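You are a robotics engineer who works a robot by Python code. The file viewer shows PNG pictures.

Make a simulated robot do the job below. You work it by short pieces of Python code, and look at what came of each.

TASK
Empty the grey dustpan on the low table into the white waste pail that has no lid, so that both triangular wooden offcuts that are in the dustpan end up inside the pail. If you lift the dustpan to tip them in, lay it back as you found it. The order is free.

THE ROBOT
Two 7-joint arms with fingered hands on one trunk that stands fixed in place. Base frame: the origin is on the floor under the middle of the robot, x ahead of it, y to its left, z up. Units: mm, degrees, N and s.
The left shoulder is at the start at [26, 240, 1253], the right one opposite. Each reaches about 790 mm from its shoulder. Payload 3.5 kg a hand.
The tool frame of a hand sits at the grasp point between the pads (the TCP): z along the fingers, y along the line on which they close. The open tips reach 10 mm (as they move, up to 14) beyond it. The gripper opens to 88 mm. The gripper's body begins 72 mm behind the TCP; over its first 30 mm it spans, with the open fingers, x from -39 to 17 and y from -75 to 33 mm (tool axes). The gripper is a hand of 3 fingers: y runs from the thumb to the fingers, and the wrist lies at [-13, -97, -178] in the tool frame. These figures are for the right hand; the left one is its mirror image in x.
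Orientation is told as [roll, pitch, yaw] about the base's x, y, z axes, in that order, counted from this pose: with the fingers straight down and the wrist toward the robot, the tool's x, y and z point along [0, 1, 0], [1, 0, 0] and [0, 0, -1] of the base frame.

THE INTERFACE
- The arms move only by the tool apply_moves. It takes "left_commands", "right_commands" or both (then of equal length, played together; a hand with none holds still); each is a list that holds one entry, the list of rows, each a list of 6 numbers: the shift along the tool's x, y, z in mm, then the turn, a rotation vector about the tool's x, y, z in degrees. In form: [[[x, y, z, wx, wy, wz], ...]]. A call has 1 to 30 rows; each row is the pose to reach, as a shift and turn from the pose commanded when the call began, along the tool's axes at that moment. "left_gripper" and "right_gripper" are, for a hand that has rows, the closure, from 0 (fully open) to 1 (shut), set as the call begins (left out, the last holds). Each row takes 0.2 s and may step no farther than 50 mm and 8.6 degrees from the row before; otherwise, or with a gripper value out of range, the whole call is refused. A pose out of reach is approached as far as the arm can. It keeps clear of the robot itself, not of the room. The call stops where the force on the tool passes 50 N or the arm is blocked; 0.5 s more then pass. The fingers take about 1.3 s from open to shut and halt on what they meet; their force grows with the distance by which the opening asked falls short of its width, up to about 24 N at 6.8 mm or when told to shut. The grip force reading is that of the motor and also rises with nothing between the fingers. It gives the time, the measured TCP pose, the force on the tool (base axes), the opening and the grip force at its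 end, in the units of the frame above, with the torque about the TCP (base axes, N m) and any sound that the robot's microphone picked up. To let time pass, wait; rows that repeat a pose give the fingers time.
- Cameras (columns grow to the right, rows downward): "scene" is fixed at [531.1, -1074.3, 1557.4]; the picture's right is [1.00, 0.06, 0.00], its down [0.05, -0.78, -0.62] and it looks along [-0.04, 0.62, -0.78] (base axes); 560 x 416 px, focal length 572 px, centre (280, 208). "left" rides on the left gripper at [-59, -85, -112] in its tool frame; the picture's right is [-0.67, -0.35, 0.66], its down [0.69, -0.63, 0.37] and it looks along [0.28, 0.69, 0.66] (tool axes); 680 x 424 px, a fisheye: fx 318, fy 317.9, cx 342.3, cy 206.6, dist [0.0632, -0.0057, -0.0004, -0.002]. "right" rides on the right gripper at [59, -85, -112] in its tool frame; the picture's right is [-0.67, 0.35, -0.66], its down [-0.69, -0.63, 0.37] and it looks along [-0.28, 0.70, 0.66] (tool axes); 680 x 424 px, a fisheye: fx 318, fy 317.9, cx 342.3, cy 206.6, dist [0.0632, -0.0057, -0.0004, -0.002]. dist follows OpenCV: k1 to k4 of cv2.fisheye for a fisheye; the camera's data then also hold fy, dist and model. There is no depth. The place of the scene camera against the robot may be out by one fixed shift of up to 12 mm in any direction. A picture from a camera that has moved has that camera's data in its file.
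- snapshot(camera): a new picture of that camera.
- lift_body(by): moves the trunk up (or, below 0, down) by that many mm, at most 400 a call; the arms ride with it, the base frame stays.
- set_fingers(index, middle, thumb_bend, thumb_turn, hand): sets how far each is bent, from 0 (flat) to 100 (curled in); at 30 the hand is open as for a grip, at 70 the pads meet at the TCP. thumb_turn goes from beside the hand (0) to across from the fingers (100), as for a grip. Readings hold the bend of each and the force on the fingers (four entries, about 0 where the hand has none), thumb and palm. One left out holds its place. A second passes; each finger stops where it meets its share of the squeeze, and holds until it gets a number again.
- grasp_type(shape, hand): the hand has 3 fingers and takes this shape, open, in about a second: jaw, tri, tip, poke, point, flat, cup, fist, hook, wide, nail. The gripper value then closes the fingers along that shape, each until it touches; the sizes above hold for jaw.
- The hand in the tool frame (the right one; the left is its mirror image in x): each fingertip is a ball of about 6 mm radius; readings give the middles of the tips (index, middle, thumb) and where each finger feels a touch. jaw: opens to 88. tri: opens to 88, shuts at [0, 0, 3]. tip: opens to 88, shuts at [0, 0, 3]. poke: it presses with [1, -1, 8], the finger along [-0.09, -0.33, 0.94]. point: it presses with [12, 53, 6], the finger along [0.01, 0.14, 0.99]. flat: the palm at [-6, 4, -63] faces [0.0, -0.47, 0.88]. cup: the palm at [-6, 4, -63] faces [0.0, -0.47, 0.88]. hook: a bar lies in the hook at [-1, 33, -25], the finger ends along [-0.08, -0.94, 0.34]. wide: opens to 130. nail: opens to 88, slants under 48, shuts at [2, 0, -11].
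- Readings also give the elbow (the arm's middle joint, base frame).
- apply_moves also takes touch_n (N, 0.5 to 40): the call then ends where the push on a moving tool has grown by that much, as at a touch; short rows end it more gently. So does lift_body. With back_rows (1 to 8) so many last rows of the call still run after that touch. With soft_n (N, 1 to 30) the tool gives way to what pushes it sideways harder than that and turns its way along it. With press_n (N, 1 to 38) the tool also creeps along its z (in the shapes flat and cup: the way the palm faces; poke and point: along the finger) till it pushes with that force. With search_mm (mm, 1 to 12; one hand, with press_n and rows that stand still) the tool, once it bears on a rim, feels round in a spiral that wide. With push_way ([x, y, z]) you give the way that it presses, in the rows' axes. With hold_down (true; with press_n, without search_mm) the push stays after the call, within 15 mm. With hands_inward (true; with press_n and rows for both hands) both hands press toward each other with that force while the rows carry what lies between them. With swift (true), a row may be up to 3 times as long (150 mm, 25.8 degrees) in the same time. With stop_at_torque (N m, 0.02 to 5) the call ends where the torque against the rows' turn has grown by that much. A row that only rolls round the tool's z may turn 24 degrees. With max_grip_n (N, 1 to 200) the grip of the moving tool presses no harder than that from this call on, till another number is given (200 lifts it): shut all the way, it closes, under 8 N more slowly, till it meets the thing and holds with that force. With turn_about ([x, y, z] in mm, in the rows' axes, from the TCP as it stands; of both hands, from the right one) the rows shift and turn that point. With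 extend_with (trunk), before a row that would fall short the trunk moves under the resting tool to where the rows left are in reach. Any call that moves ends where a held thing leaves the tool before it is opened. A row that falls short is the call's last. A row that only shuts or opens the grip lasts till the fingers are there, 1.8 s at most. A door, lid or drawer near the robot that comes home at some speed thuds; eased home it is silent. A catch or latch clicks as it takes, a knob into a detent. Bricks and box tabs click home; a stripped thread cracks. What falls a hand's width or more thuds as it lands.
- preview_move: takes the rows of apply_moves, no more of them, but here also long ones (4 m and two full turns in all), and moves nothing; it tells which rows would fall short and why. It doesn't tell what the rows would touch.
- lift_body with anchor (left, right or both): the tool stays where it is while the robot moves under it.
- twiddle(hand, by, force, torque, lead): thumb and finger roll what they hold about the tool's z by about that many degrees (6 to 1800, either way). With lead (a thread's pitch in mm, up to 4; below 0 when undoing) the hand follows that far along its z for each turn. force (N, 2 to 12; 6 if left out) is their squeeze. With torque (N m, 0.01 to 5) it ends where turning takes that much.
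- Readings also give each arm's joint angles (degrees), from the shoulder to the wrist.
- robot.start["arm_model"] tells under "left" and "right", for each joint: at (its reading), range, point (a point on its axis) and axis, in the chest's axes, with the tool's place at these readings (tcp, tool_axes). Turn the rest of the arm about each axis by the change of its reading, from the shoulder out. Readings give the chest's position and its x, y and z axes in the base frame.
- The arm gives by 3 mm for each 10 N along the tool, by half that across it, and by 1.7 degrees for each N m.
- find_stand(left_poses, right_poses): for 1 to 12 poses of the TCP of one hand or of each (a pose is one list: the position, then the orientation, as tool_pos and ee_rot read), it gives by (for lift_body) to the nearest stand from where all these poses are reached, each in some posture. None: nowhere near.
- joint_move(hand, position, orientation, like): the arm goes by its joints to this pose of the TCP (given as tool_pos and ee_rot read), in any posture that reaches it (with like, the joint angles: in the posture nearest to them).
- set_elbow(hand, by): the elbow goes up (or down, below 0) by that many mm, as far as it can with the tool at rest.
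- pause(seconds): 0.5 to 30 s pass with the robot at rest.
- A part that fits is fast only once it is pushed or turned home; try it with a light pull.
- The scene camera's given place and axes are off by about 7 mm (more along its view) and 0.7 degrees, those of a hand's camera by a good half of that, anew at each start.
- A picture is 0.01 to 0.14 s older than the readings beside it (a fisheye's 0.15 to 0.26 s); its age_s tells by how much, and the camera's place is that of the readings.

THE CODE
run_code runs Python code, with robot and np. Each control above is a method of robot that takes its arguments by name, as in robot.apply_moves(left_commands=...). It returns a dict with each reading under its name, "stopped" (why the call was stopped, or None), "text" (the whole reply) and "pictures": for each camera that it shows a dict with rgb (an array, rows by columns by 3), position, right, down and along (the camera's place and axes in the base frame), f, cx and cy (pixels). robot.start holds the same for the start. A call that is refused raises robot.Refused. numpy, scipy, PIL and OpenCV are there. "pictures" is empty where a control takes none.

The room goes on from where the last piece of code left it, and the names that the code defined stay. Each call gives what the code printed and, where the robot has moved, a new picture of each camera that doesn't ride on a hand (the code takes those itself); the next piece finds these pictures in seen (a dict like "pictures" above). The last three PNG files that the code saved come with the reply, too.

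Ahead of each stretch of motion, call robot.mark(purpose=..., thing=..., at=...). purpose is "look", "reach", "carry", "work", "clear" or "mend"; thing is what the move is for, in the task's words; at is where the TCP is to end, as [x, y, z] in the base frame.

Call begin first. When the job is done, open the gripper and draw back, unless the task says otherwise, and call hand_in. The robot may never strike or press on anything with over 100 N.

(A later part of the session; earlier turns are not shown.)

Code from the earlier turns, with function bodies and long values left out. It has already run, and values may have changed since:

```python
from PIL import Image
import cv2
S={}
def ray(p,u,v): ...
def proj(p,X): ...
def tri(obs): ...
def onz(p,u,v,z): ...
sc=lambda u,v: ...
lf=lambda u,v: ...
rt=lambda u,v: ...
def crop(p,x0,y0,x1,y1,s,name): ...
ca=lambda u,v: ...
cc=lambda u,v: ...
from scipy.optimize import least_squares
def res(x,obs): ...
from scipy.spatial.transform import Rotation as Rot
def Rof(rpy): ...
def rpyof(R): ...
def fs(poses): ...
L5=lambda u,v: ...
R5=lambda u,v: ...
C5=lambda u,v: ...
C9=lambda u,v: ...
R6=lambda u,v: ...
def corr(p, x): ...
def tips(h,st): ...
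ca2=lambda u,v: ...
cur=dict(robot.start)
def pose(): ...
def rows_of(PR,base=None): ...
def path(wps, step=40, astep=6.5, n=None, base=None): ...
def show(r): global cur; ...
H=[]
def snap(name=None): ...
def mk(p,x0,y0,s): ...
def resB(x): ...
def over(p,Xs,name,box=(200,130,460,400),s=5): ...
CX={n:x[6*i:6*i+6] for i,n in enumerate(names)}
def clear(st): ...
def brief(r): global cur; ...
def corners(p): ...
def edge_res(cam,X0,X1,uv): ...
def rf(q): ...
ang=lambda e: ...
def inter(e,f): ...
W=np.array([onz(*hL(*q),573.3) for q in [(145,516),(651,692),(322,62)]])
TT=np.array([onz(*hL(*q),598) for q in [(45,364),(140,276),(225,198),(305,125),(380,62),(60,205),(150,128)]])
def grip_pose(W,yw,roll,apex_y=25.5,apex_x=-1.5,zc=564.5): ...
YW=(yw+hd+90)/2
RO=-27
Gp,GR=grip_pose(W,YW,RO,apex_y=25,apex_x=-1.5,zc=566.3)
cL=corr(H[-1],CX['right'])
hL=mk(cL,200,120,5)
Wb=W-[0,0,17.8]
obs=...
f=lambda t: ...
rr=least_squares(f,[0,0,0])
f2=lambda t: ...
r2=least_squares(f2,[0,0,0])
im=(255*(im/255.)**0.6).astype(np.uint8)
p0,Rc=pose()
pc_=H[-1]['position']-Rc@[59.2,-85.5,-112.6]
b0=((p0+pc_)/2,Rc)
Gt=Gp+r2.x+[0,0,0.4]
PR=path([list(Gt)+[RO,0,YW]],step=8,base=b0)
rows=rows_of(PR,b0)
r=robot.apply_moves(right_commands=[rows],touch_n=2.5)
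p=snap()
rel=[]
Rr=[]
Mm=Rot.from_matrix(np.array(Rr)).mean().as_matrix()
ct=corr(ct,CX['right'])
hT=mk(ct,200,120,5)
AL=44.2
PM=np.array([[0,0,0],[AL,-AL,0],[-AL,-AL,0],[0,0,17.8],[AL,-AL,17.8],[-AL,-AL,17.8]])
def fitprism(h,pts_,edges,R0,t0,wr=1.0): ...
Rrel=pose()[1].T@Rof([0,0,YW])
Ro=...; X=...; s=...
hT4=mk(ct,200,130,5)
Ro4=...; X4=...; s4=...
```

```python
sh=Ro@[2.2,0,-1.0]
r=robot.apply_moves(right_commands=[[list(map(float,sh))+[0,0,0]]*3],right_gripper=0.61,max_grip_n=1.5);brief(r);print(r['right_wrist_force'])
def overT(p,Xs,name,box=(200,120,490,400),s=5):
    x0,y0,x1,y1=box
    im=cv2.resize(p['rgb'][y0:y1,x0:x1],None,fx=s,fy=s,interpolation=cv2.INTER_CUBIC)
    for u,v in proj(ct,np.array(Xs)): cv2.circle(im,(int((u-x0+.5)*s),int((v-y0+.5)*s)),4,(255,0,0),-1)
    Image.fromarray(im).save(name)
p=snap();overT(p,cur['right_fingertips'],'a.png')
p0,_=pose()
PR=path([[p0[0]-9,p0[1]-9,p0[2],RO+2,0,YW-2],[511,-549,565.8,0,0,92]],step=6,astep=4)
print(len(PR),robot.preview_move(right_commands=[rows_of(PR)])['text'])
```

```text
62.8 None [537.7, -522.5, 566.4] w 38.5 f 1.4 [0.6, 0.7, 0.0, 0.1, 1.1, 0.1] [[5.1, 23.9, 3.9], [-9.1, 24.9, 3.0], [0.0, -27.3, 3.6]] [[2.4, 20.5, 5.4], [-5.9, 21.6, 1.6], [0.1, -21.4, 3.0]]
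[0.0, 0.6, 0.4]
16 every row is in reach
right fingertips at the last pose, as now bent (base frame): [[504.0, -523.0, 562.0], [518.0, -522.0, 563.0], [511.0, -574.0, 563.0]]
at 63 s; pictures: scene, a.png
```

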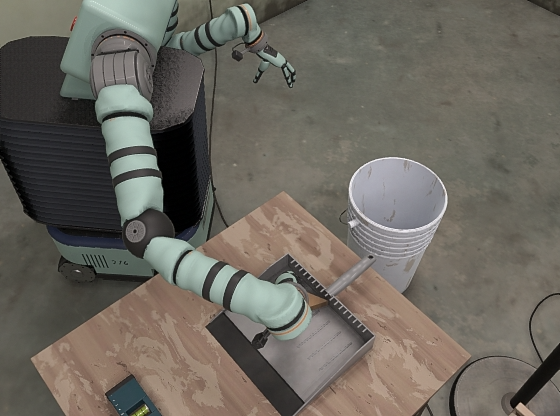

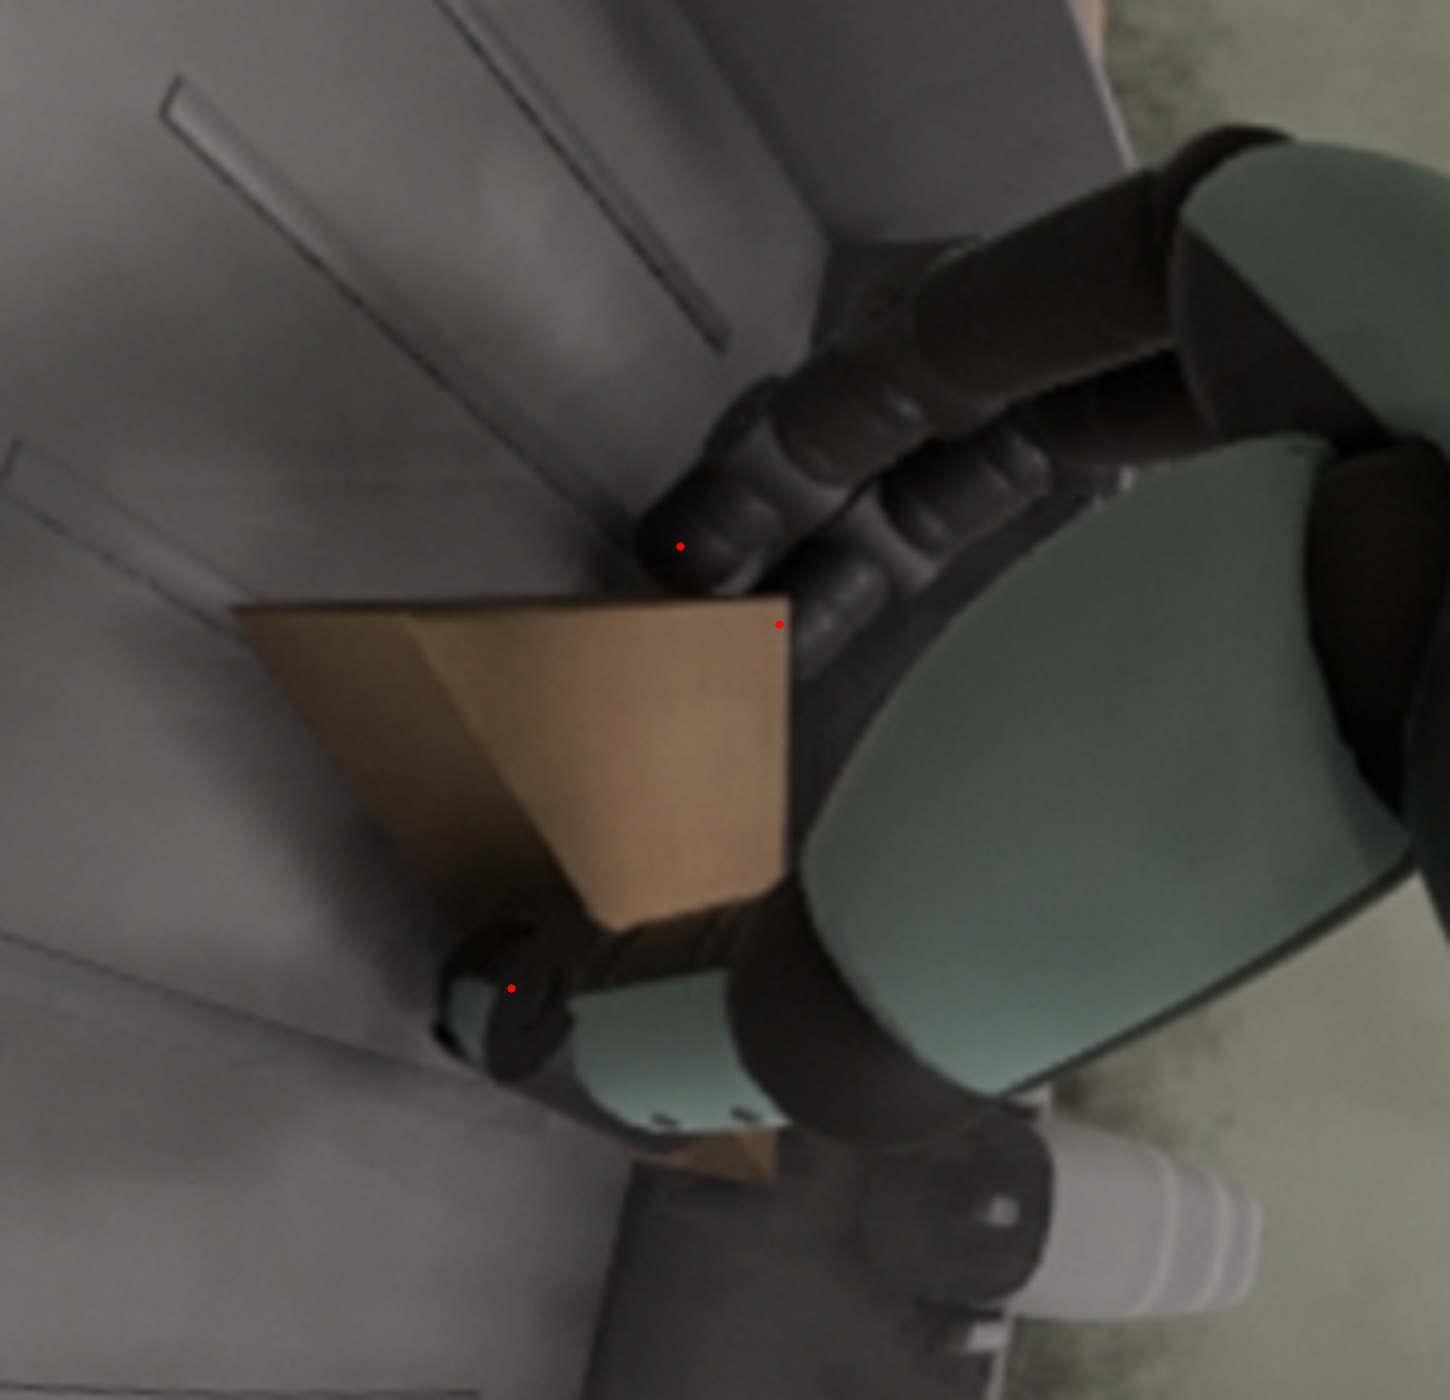

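```python
p0,_=pose()
PR=path([[p0[0]-9,p0[1]-9,p0[2],RO+2,0,YW-2],[511,-549,p0[2]+0.3,0,0,92]],step=7,astep=4.5)
robot.mark(purpose='mend',thing='larger triangular wooden offcut, slid out from under the comb teeth',at=[511,-549,566])
r=robot.apply_moves(right_commands=[rows_of(PR)]);brief(r);print(r['right_wrist_force'],r['right_ee_rot'],r['right_joint angles'])
p=snap();overT(p,cur['right_fingertips'],'a.png',box=(200,130,460,400))
```

```text
65.8 None [510.7, -545.9, 567.2] w 36.1 f 1.5 [0.9, 0.8, 0.1, 0.0, 1.2, 0.0] [[5.4, 23.4, 4.2], [-8.9, 23.5, 2.7], [0.0, -27.3, 3.6]] [[0.7, 19.8, 4.3], [-6.2, 21.4, 2.9], [1.0, -21.1, 2.3]]
[-0.2, -0.2, 0.9] [-0.3, -0.2, 92.1] [40.4, 72.8, 1.8, 55.0, 148.1, -127.6, -66.0]
at 66 s; pictures: scene, a.png
```

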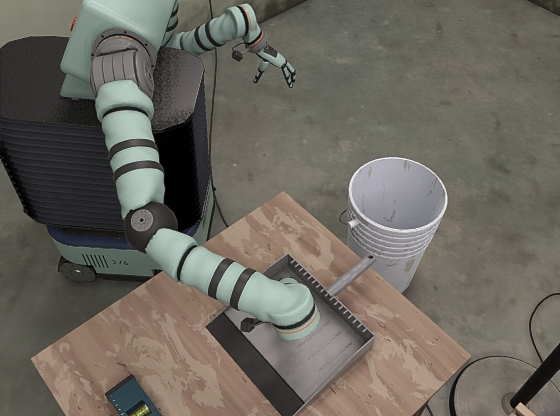

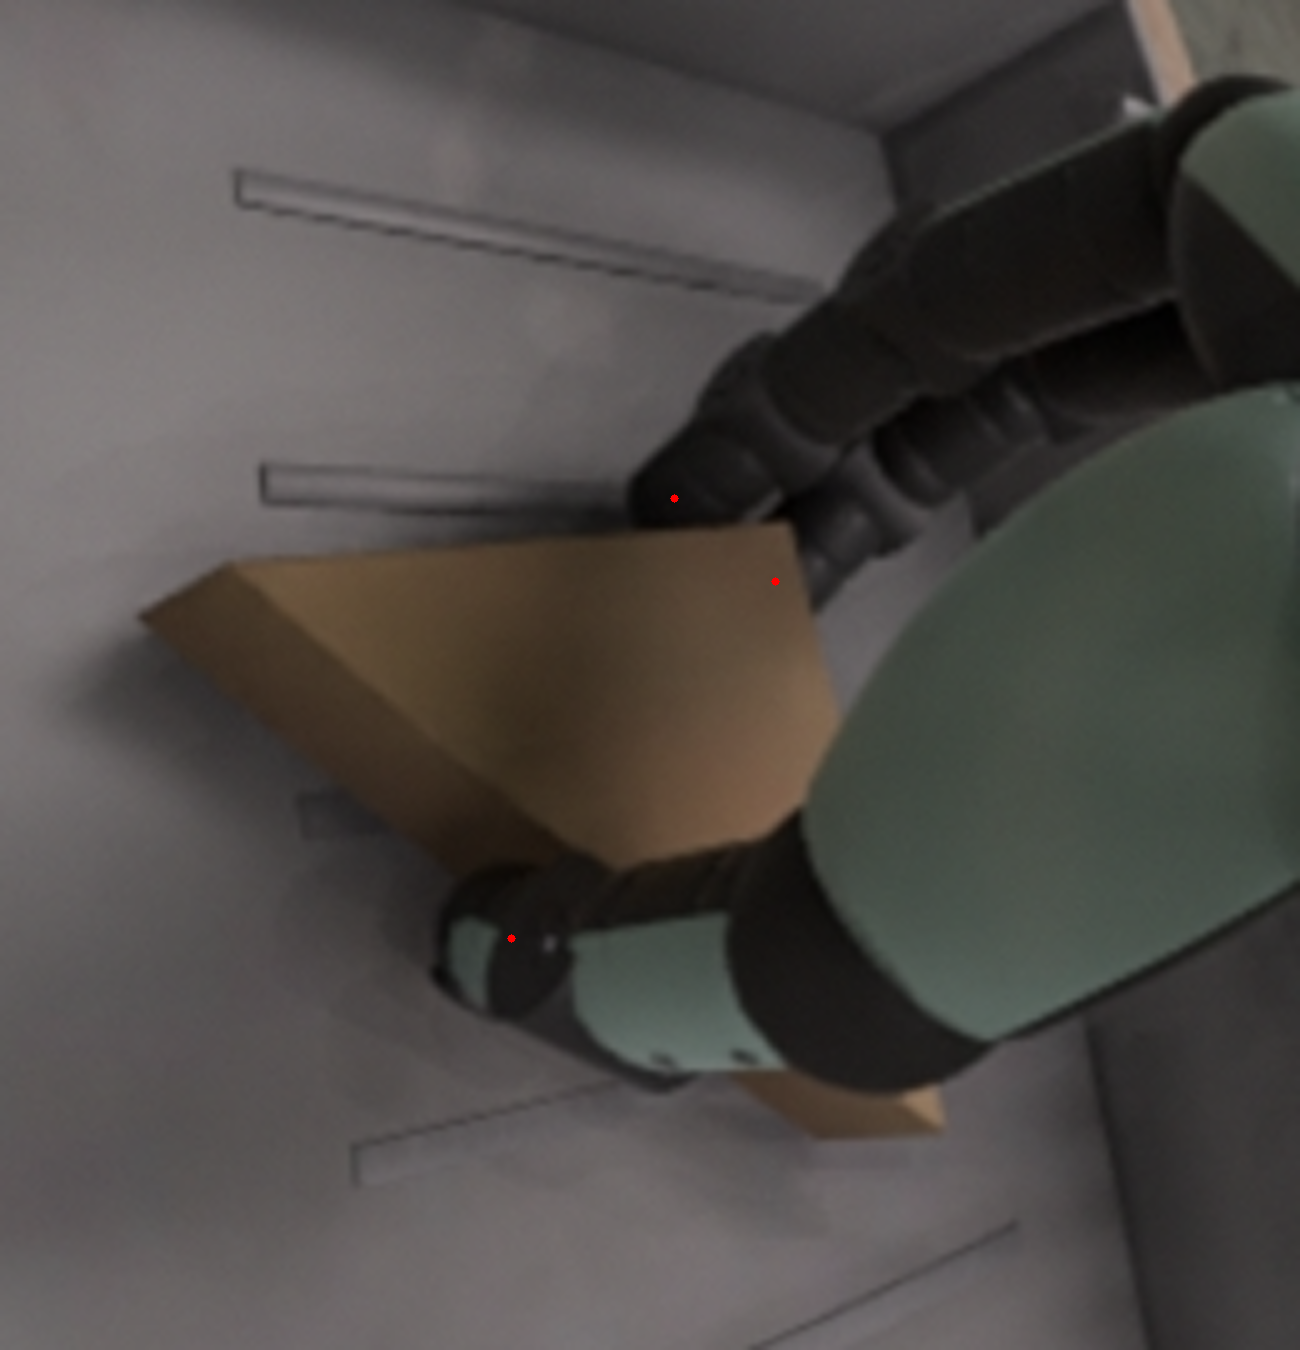

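```python
s5,X5,Ro5=fitprism(hT4,[(0,(791,522)),(1,(232,563)),(4,(138,618)),(2,(947,1133)),(5,(818,1139))],[],np.eye(3),[0,21,-7],wr=[.1,.1,.1])
print(s5.x,(np.array(cur['right_fingertips'])-X5[0])@Ro5)
robot.mark(purpose='carry',thing='larger triangular wooden offcut into the white waste pail',at=[762,-76,470])
r=robot.apply_moves(right_commands=[[[0,0,-z,0,0,0] for z in (0,0,2,5,9,13,16)]],right_gripper=0.68,max_grip_n=3.5);brief(r)
p=snap();overT(p,cur['right_fingertips'],'a.png',box=(200,130,460,400))
if r['stopped'] is None:
    r=robot.pause(seconds=1.5);brief(r)
    p=snap();overT(p,cur['right_fingertips'],'b.png',box=(200,130,460,400))
```

```text
[-2.4  22.15 -6.67 -0.11  1.68 -1.59] [[  7.44   1.44  11.1 ]
 [ -6.8    1.15   9.18]
 [  3.47 -49.39  10.27]]
67.6 None [510.8, -547.5, 583.9] w 35.6 f 2.9 [1.5, 1.7, 0.1, 0.0, 3.0, 0.0] [[5.0, 22.2, 3.1], [-8.9, 23.5, 2.7], [1.5, -25.8, 2.8]] [[1.8, 18.3, 2.3], [-6.1, 19.4, 2.9], [1.2, -21.2, 3.1]]
69.1 None [510.9, -547.5, 583.7] w 35.3 f 3.6 [1.6, 1.8, 0.0, 0.0, 3.1, 0.0] [[5.0, 22.2, 3.1], [-8.9, 23.5, 2.7], [0.4, -25.6, 3.4]] [[2.2, 19.1, 3.0], [-6.3, 20.7, 3.5], [-0.4, -20.8, 3.1]]
at 69 s; pictures: scene, a.png, b.png
```

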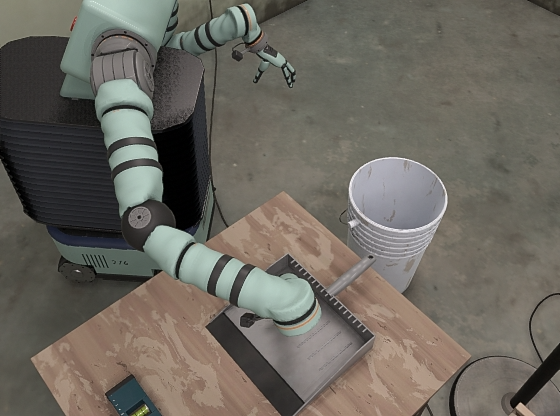

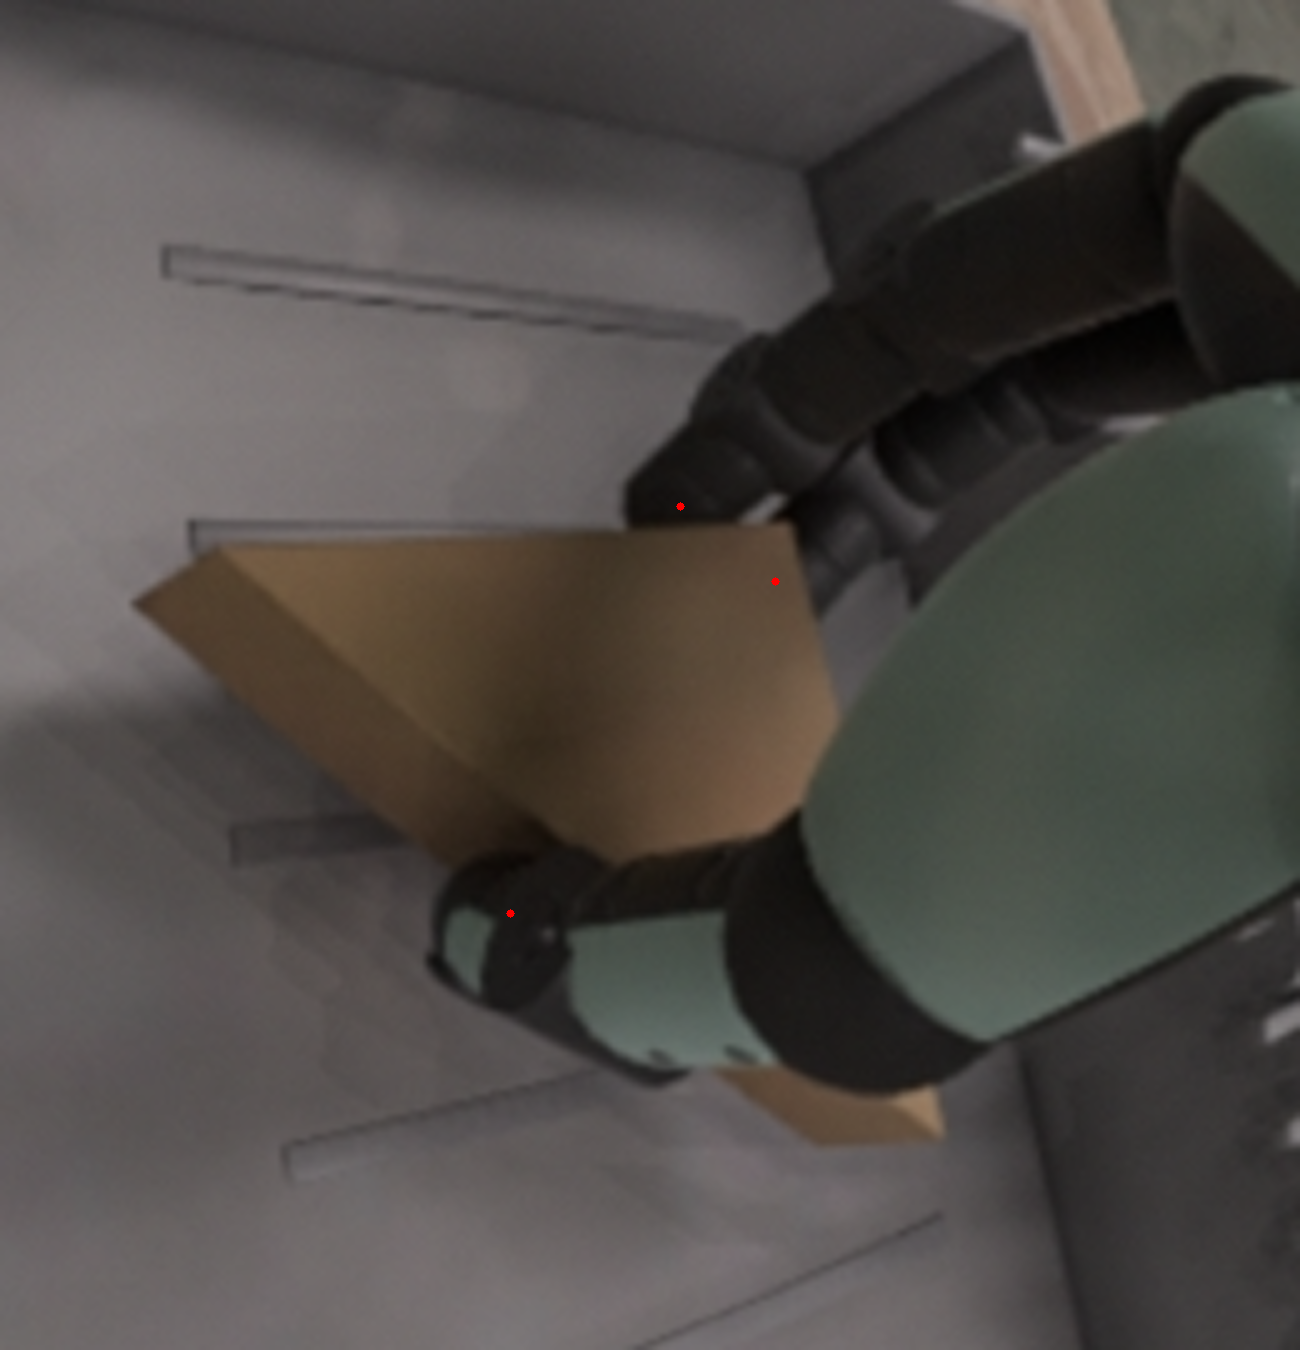

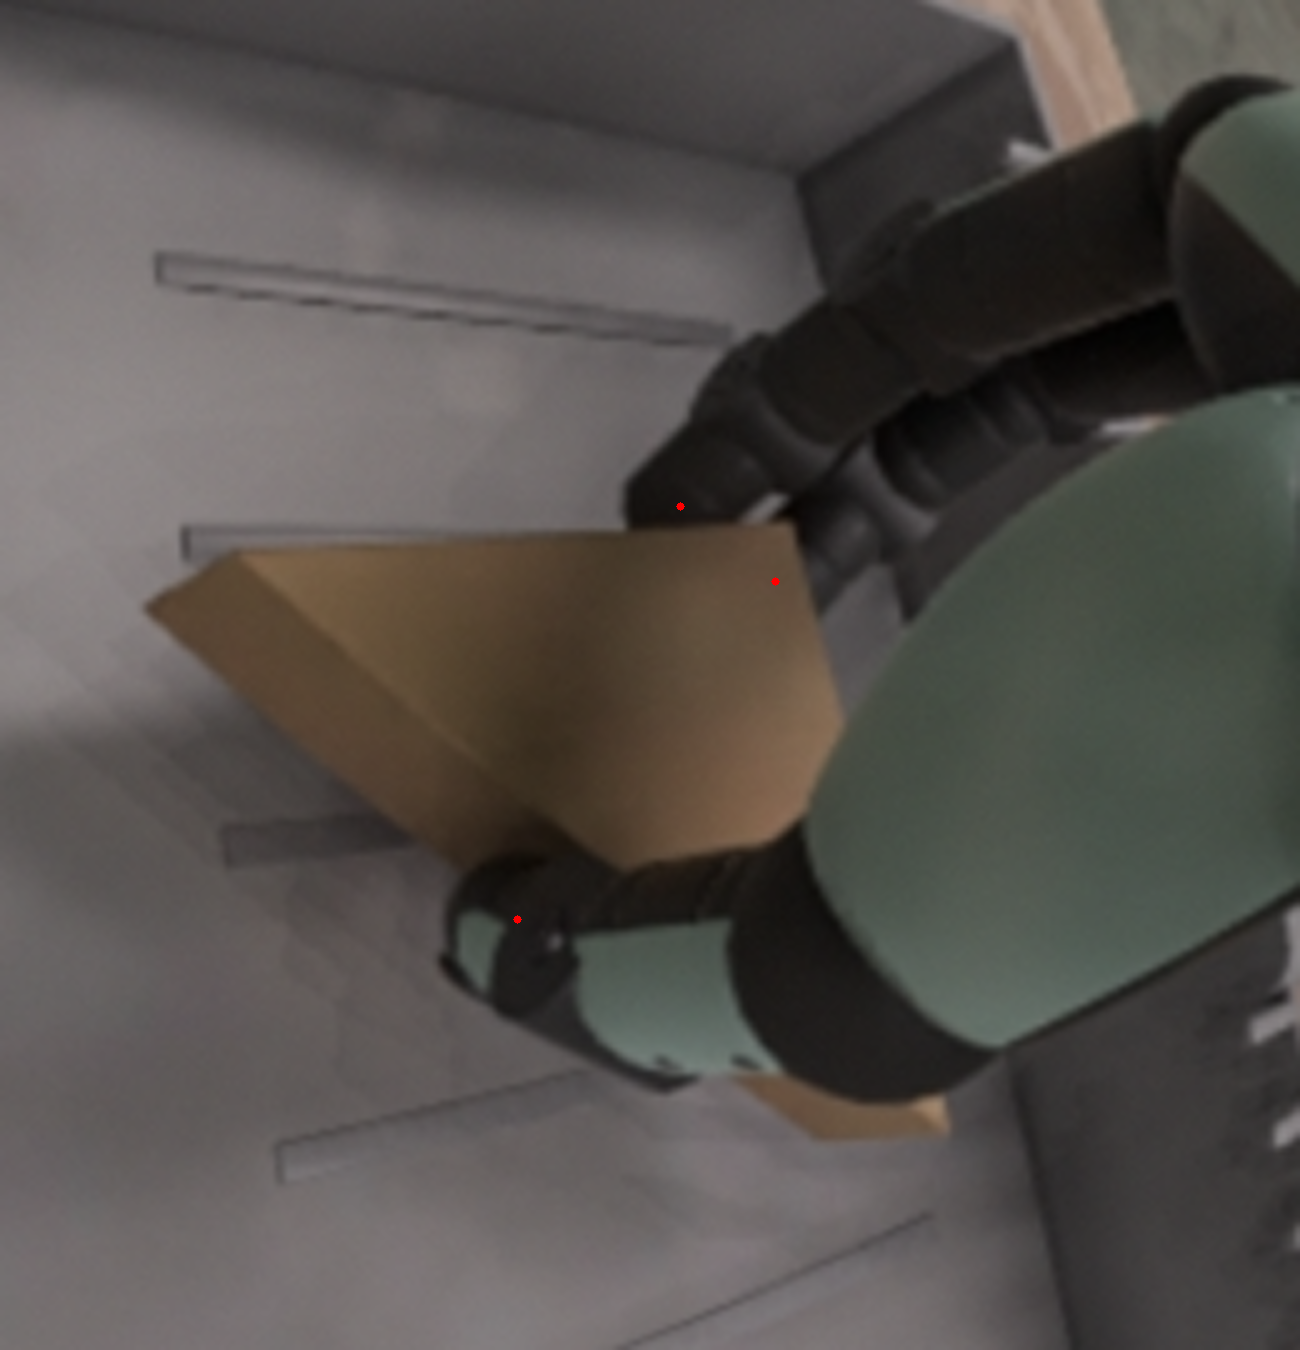

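```python
PR=path([[513,-545,630,0,0,84],[545,-490,668,0,-2,52],[595,-400,672,0,-6,18]],step=24,astep=6)
pv=robot.preview_move(right_commands=[rows_of(PR)])['text'];print(len(PR),pv)
if 'every row' in pv:
    r=robot.apply_moves(right_commands=[rows_of(PR)]);brief(r);print(r['right_elbow'],r['right_joint angles'])
    p=snap();overT(p,cur['right_fingertips'],'a.png',box=(200,130,460,400))
```

```text
16 every row is in reach
right fingertips at the last pose, as now bent (base frame): [[614.0, -388.0, 670.0], [620.0, -400.0, 670.0], [570.0, -407.0, 665.0]]
72.6 None [594.6, -397.7, 669.4] w 34.7 f 3.9 [1.7, 1.9, 0.1, 0.0, 2.9, 0.0] [[5.0, 22.2, 3.1], [-8.9, 23.5, 2.7], [0.4, -25.6, 3.4]] [[2.2, 19.8, 3.8], [-4.9, 20.6, 3.0], [1.1, -21.5, 3.3]]
[213.8, -537.7, 846.5] [16.7, 88.6, 11.9, 110.4, 93.6, -53.8, 24.0]
at 73 s; pictures: scene, a.png
```

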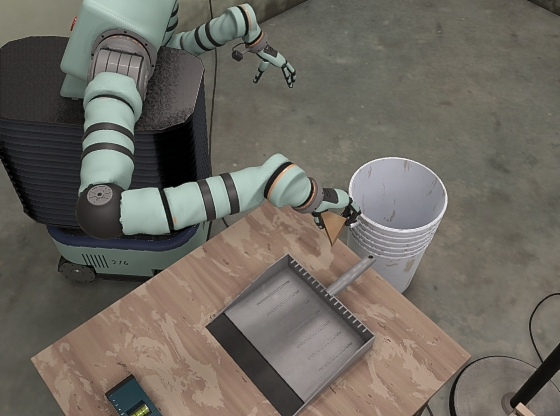

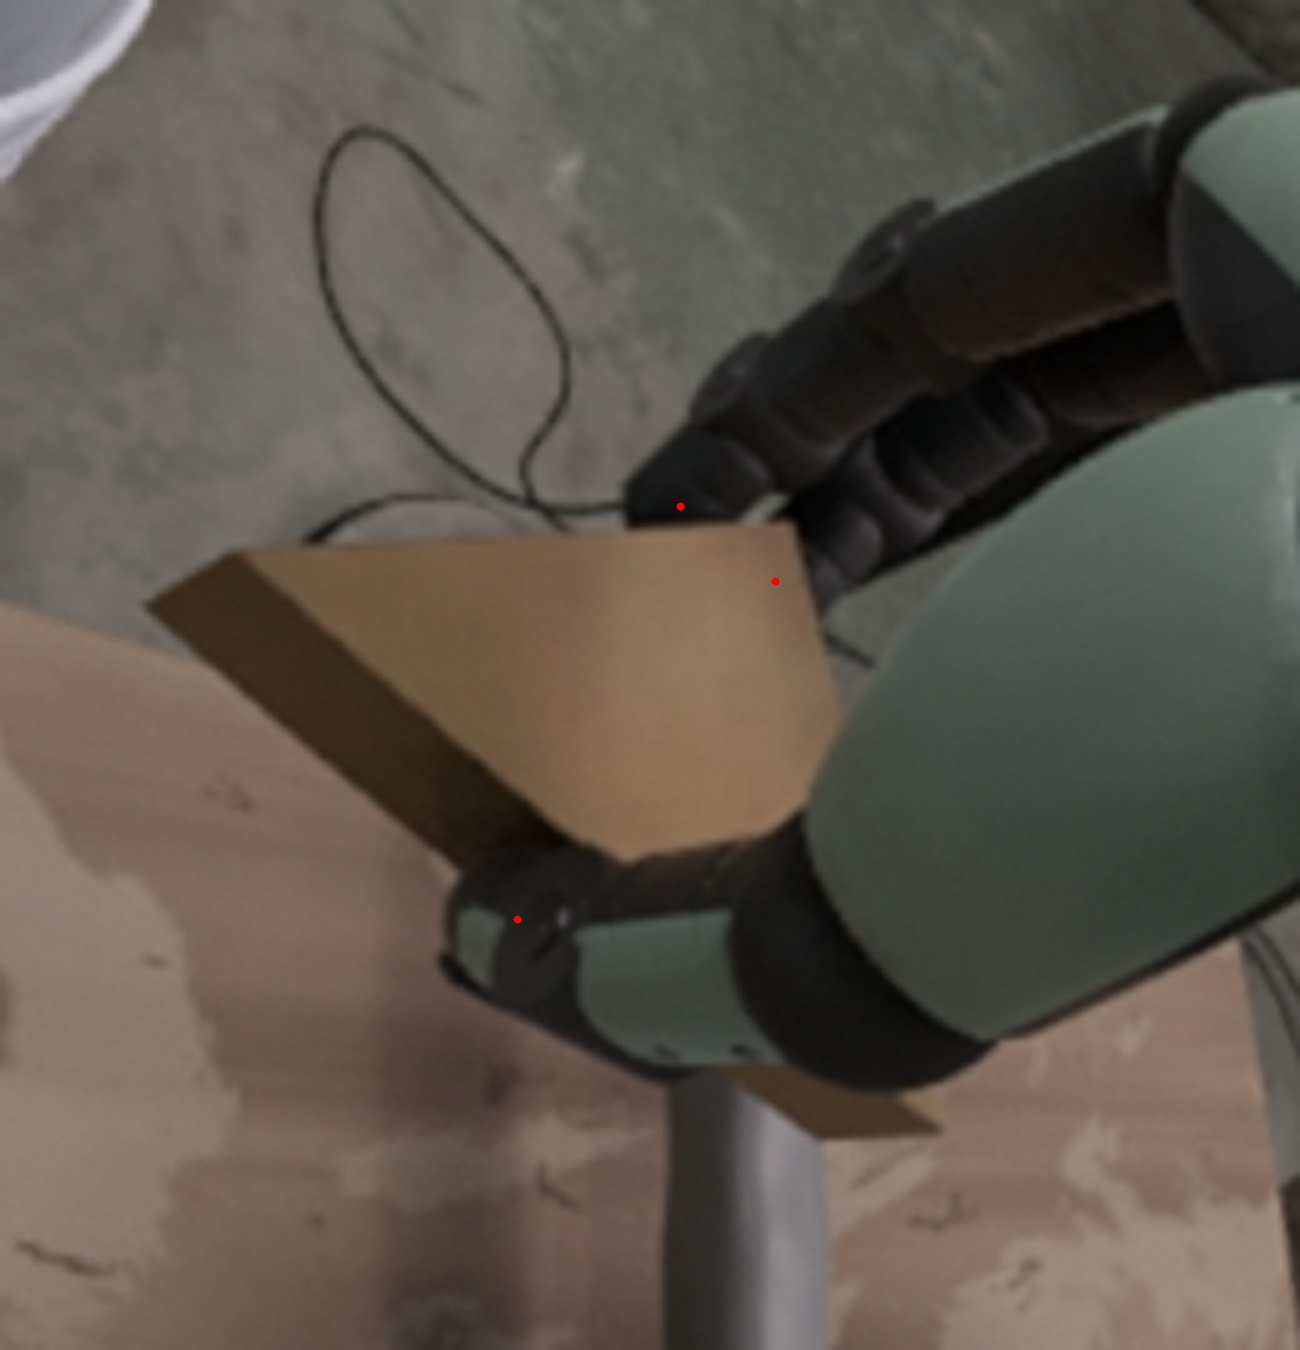

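```python
PR=path([[722,-170,630,0,-13,7],[757,-80,548,0,-15,5],[762,-75,472,0,-15,5]],step=32,astep=6)
pv=robot.preview_move(right_commands=[rows_of(PR)])['text'];print(len(PR),pv)
if 'every row' in pv:
    r=robot.apply_moves(right_commands=[rows_of(PR)]);brief(r);clear(cur)
    p=snap('a.png')
```

```text
19 every row is in reach
right fingertips at the last pose, as now bent (base frame): [[782.0, -70.0, 475.0], [785.0, -83.0, 475.0], [736.0, -79.0, 462.0]]
76.7 None [757.5, -75.9, 471.2] w 34.6 f 3.1 [1.8, 2.0, 0.2, 0.1, 2.6, 0.0] [[5.0, 22.2, 3.1], [-8.9, 23.5, 2.7], [0.4, -25.6, 3.4]] [[2.8, 19.7, 4.2], [-6.8, 21.3, 1.9], [-0.1, -21.2, 3.1]]
wrist [ 619.43 -100.83  618.09] elbow [ 403.3 -283.4  669.6] forearm axis to table edge 100.51547730086774
at 77 s; pictures: scene, a.png
```

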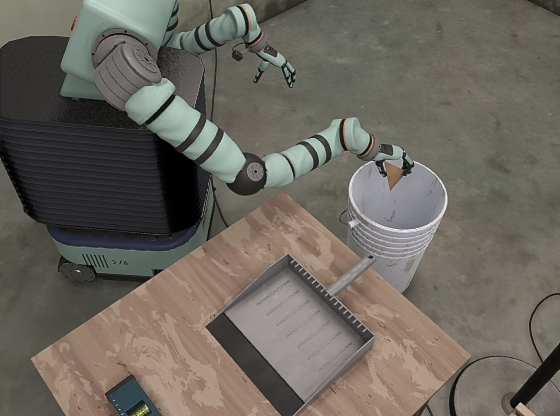

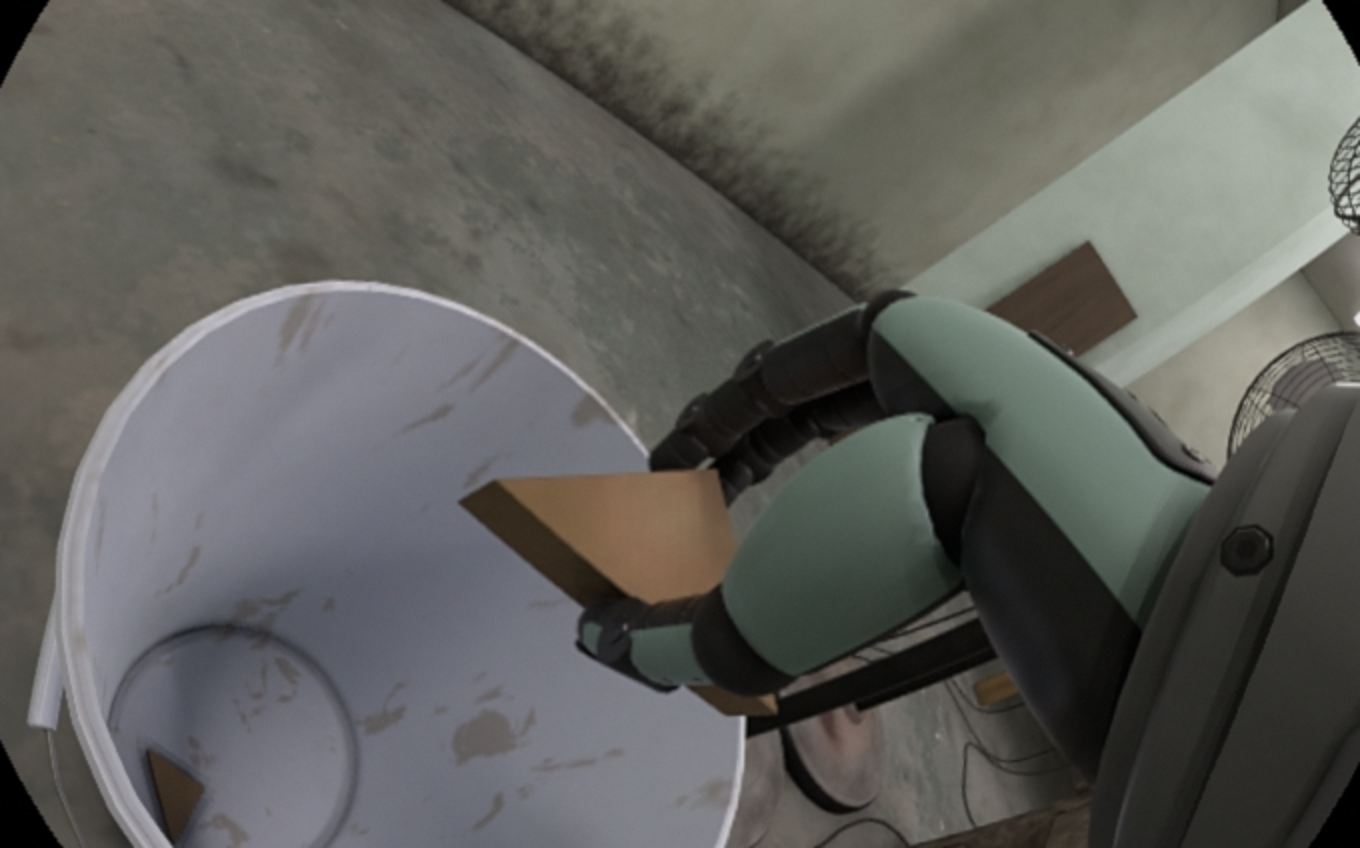

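```python
robot.mark(purpose='clear',thing='larger triangular wooden offcut',at=[758,-76,471])
r=robot.apply_moves(right_commands=[[[0,0,0,0,0,0]]],right_gripper=0.0);brief(r);print(r['text'][-60:])
p=snap('a.png');crop(p,30,290,200,424,7,'b.png')
```

```text
81.9 None [757.5, -75.9, 471.6] w 79.2 f 0.0 [0.1, 0.0, 0.0, 0.0, 0.0, 0.0] [[5.2, 50.1, 1.5], [-9.9, 50.3, 3.2], [-0.1, -50.1, 0.9]] None
, [0.0, 1.0, -0.0001], [0.5109, 0.0001, 0.8596]]
heard: thud
at 82 s; pictures: scene, a.png, b.png
```

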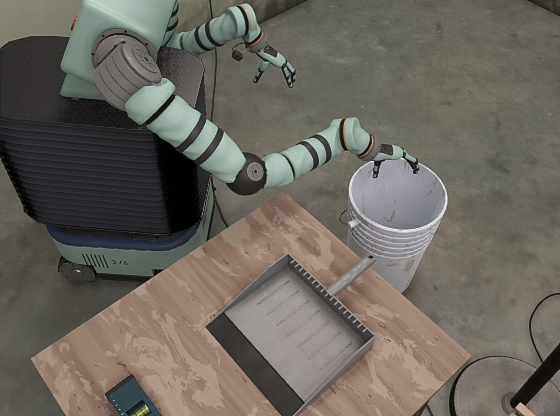

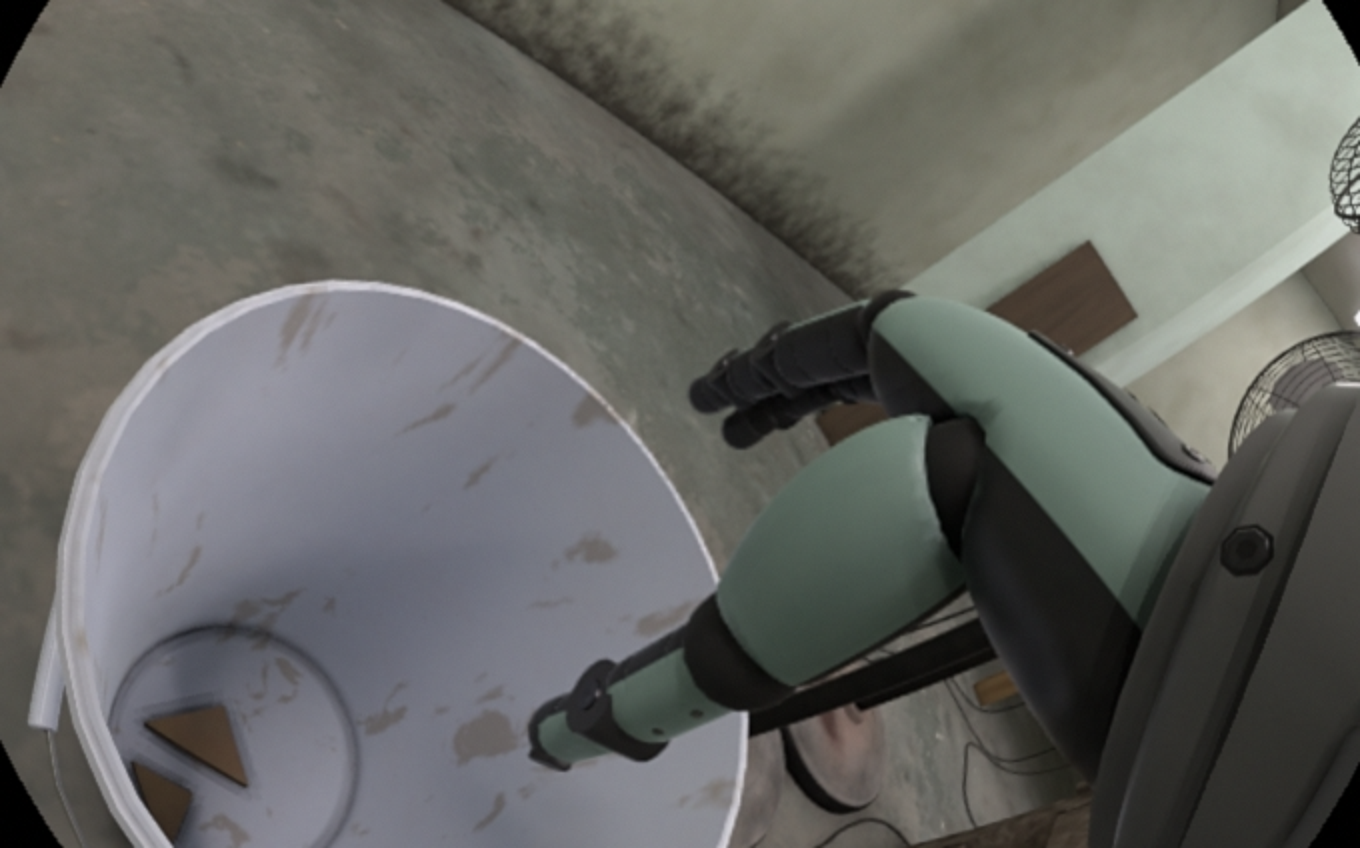

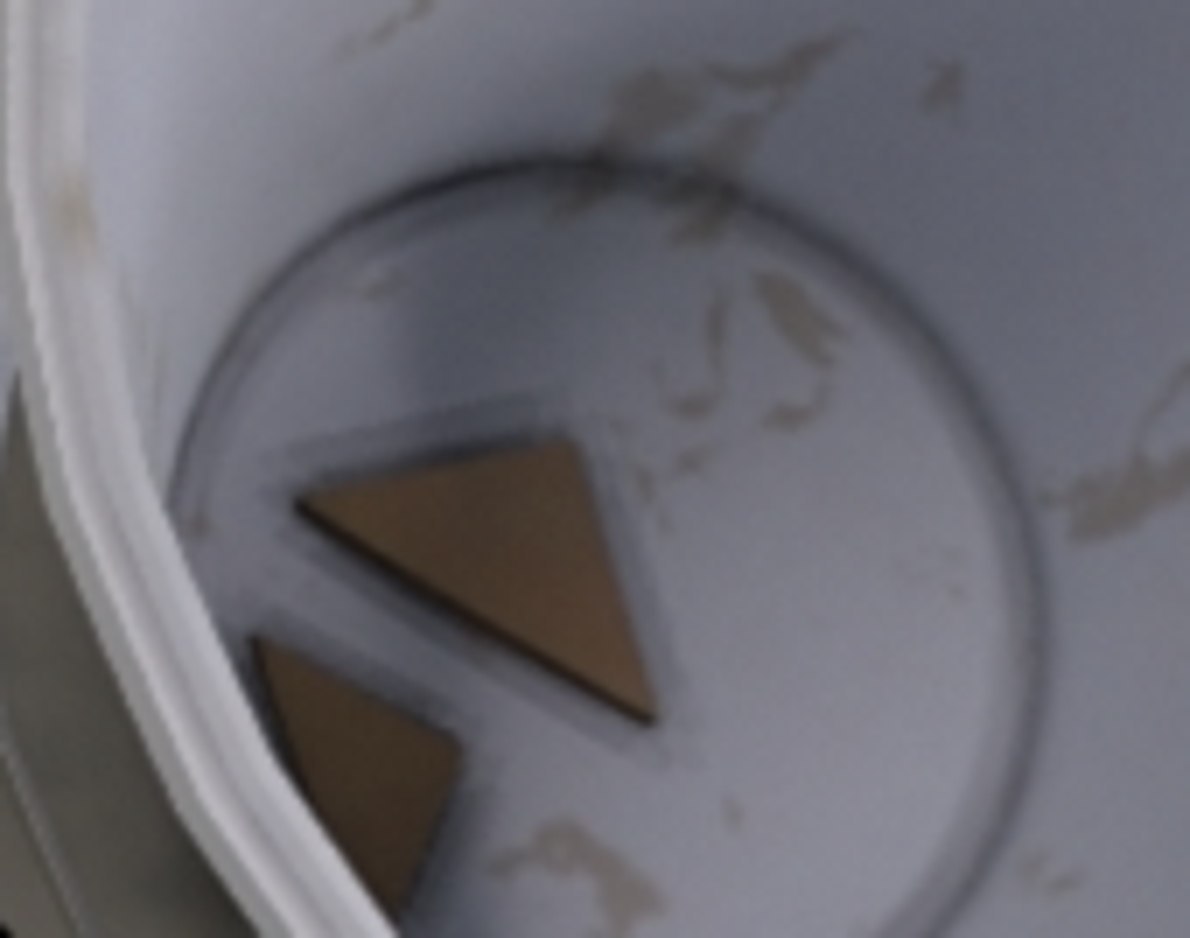

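```python
PR=path([[735,-90,570,0,-15,4],[620,-170,720,0,-10,0]],step=42)
pv=robot.preview_move(right_commands=[rows_of(PR)])['text'];print(len(PR),pv)
if 'every row' in pv:
    robot.mark(purpose='clear',thing='white waste pail',at=[620,-170,720])
    r=robot.apply_moves(right_commands=[rows_of(PR)]);show(r);clear(cur)
s2=robot.snapshot(camera='scene')['pictures']['scene']
g0_=cv2.cvtColor(S['scene']['rgb'],cv2.COLOR_RGB2GRAY);g2_=cv2.cvtColor(s2['rgb'],cv2.COLOR_RGB2GRAY)
Image.fromarray(np.dstack([g0_,g2_,g2_])).crop((20,140,490,416)).resize((1410,828),Image.BICUBIC).save('a.png')
```

```text
10 every row is in reach
right fingertips at the last pose, as now bent (base frame): [[672.0, -166.0, 727.0], [673.0, -181.0, 726.0], [574.0, -171.0, 711.0]]
stopped None
time_s 86.5
right_tool_pos [622.3, -171.5, 721.2]
right_ee_rot [0.2, -10.1, -0.1]
right_wrist_force [0.2, 0.4, -0.5]
right_torque [0.01, 0.0, -0.02]
right_grip_width 79.2
right_grip_force 0.0
right_finger forces [0.0, 0.0, 0.1, 0.1, 0.1, 0.1]
right_fingertips [[5.2, 50.1, 1.5], [-9.9, 50.3, 3.2], [-0.1, -50.1, 0.9]]
right_joint angles [68.2, 46.2, -18.2, 126.3, 73.7, -128.9, 95.7]
right_elbow [387.5, -390.4, 712.6]
left_tool_pos [424.4, 190.5, 526.3]
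chest position [128.2, -0.8, 886.8]
trunk travel left (down, up) [-3.0, 452.0]
[]
wrist [ 495.57 -184.9   879.39] elbow [ 387.5 -390.4  712.6] forearm axis to table edge 170.473265361389
at 87 s; pictures: scene, a.png
```

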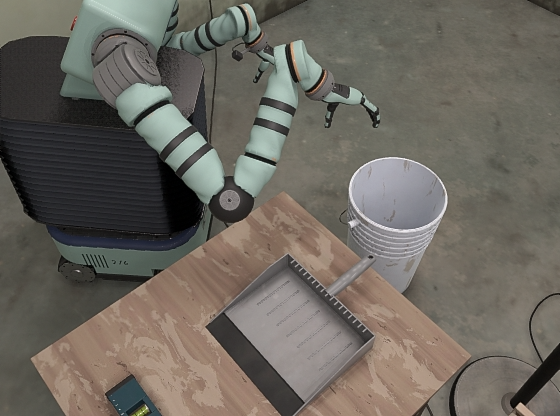

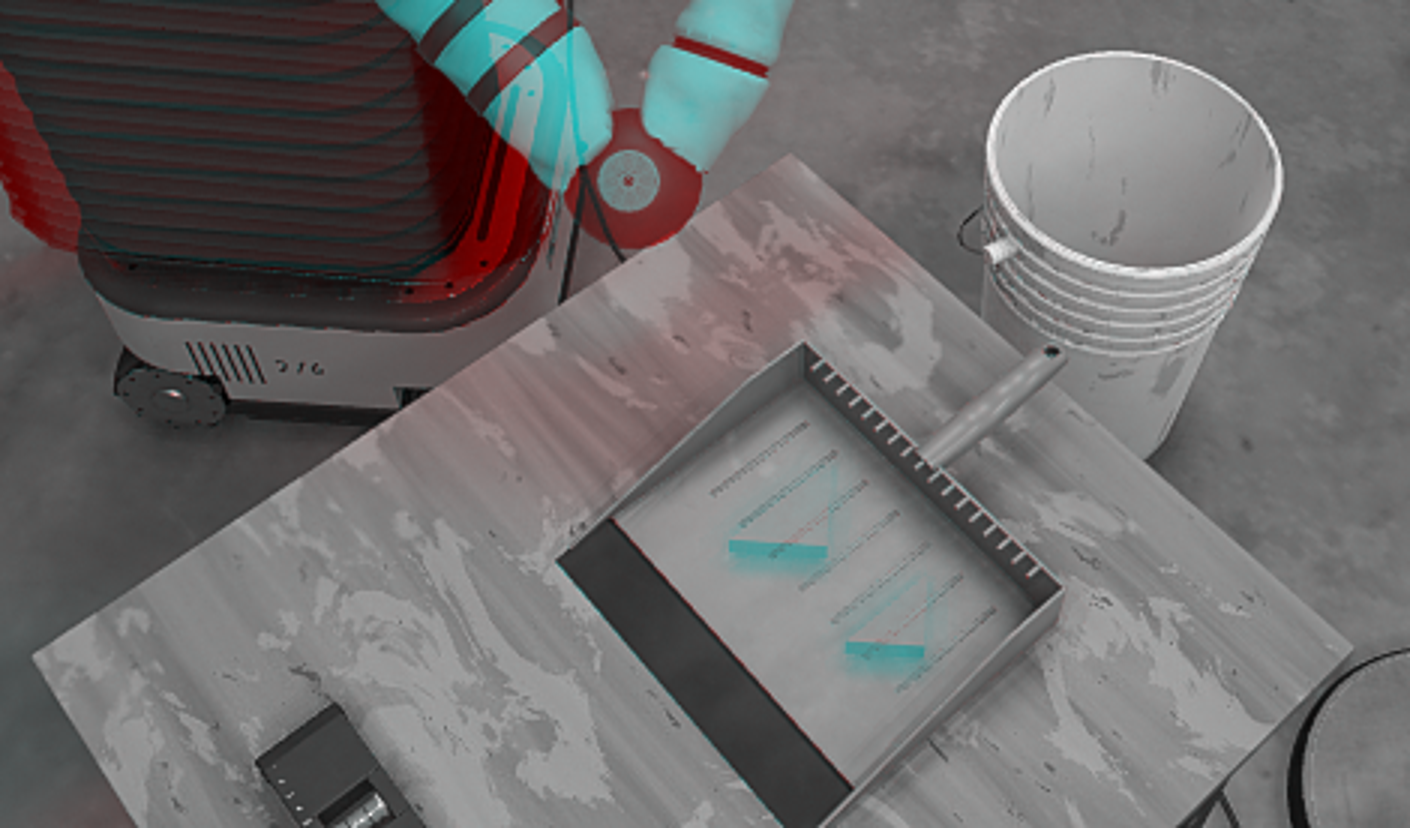

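Request:
hand_in()

```text
Handed in.
```

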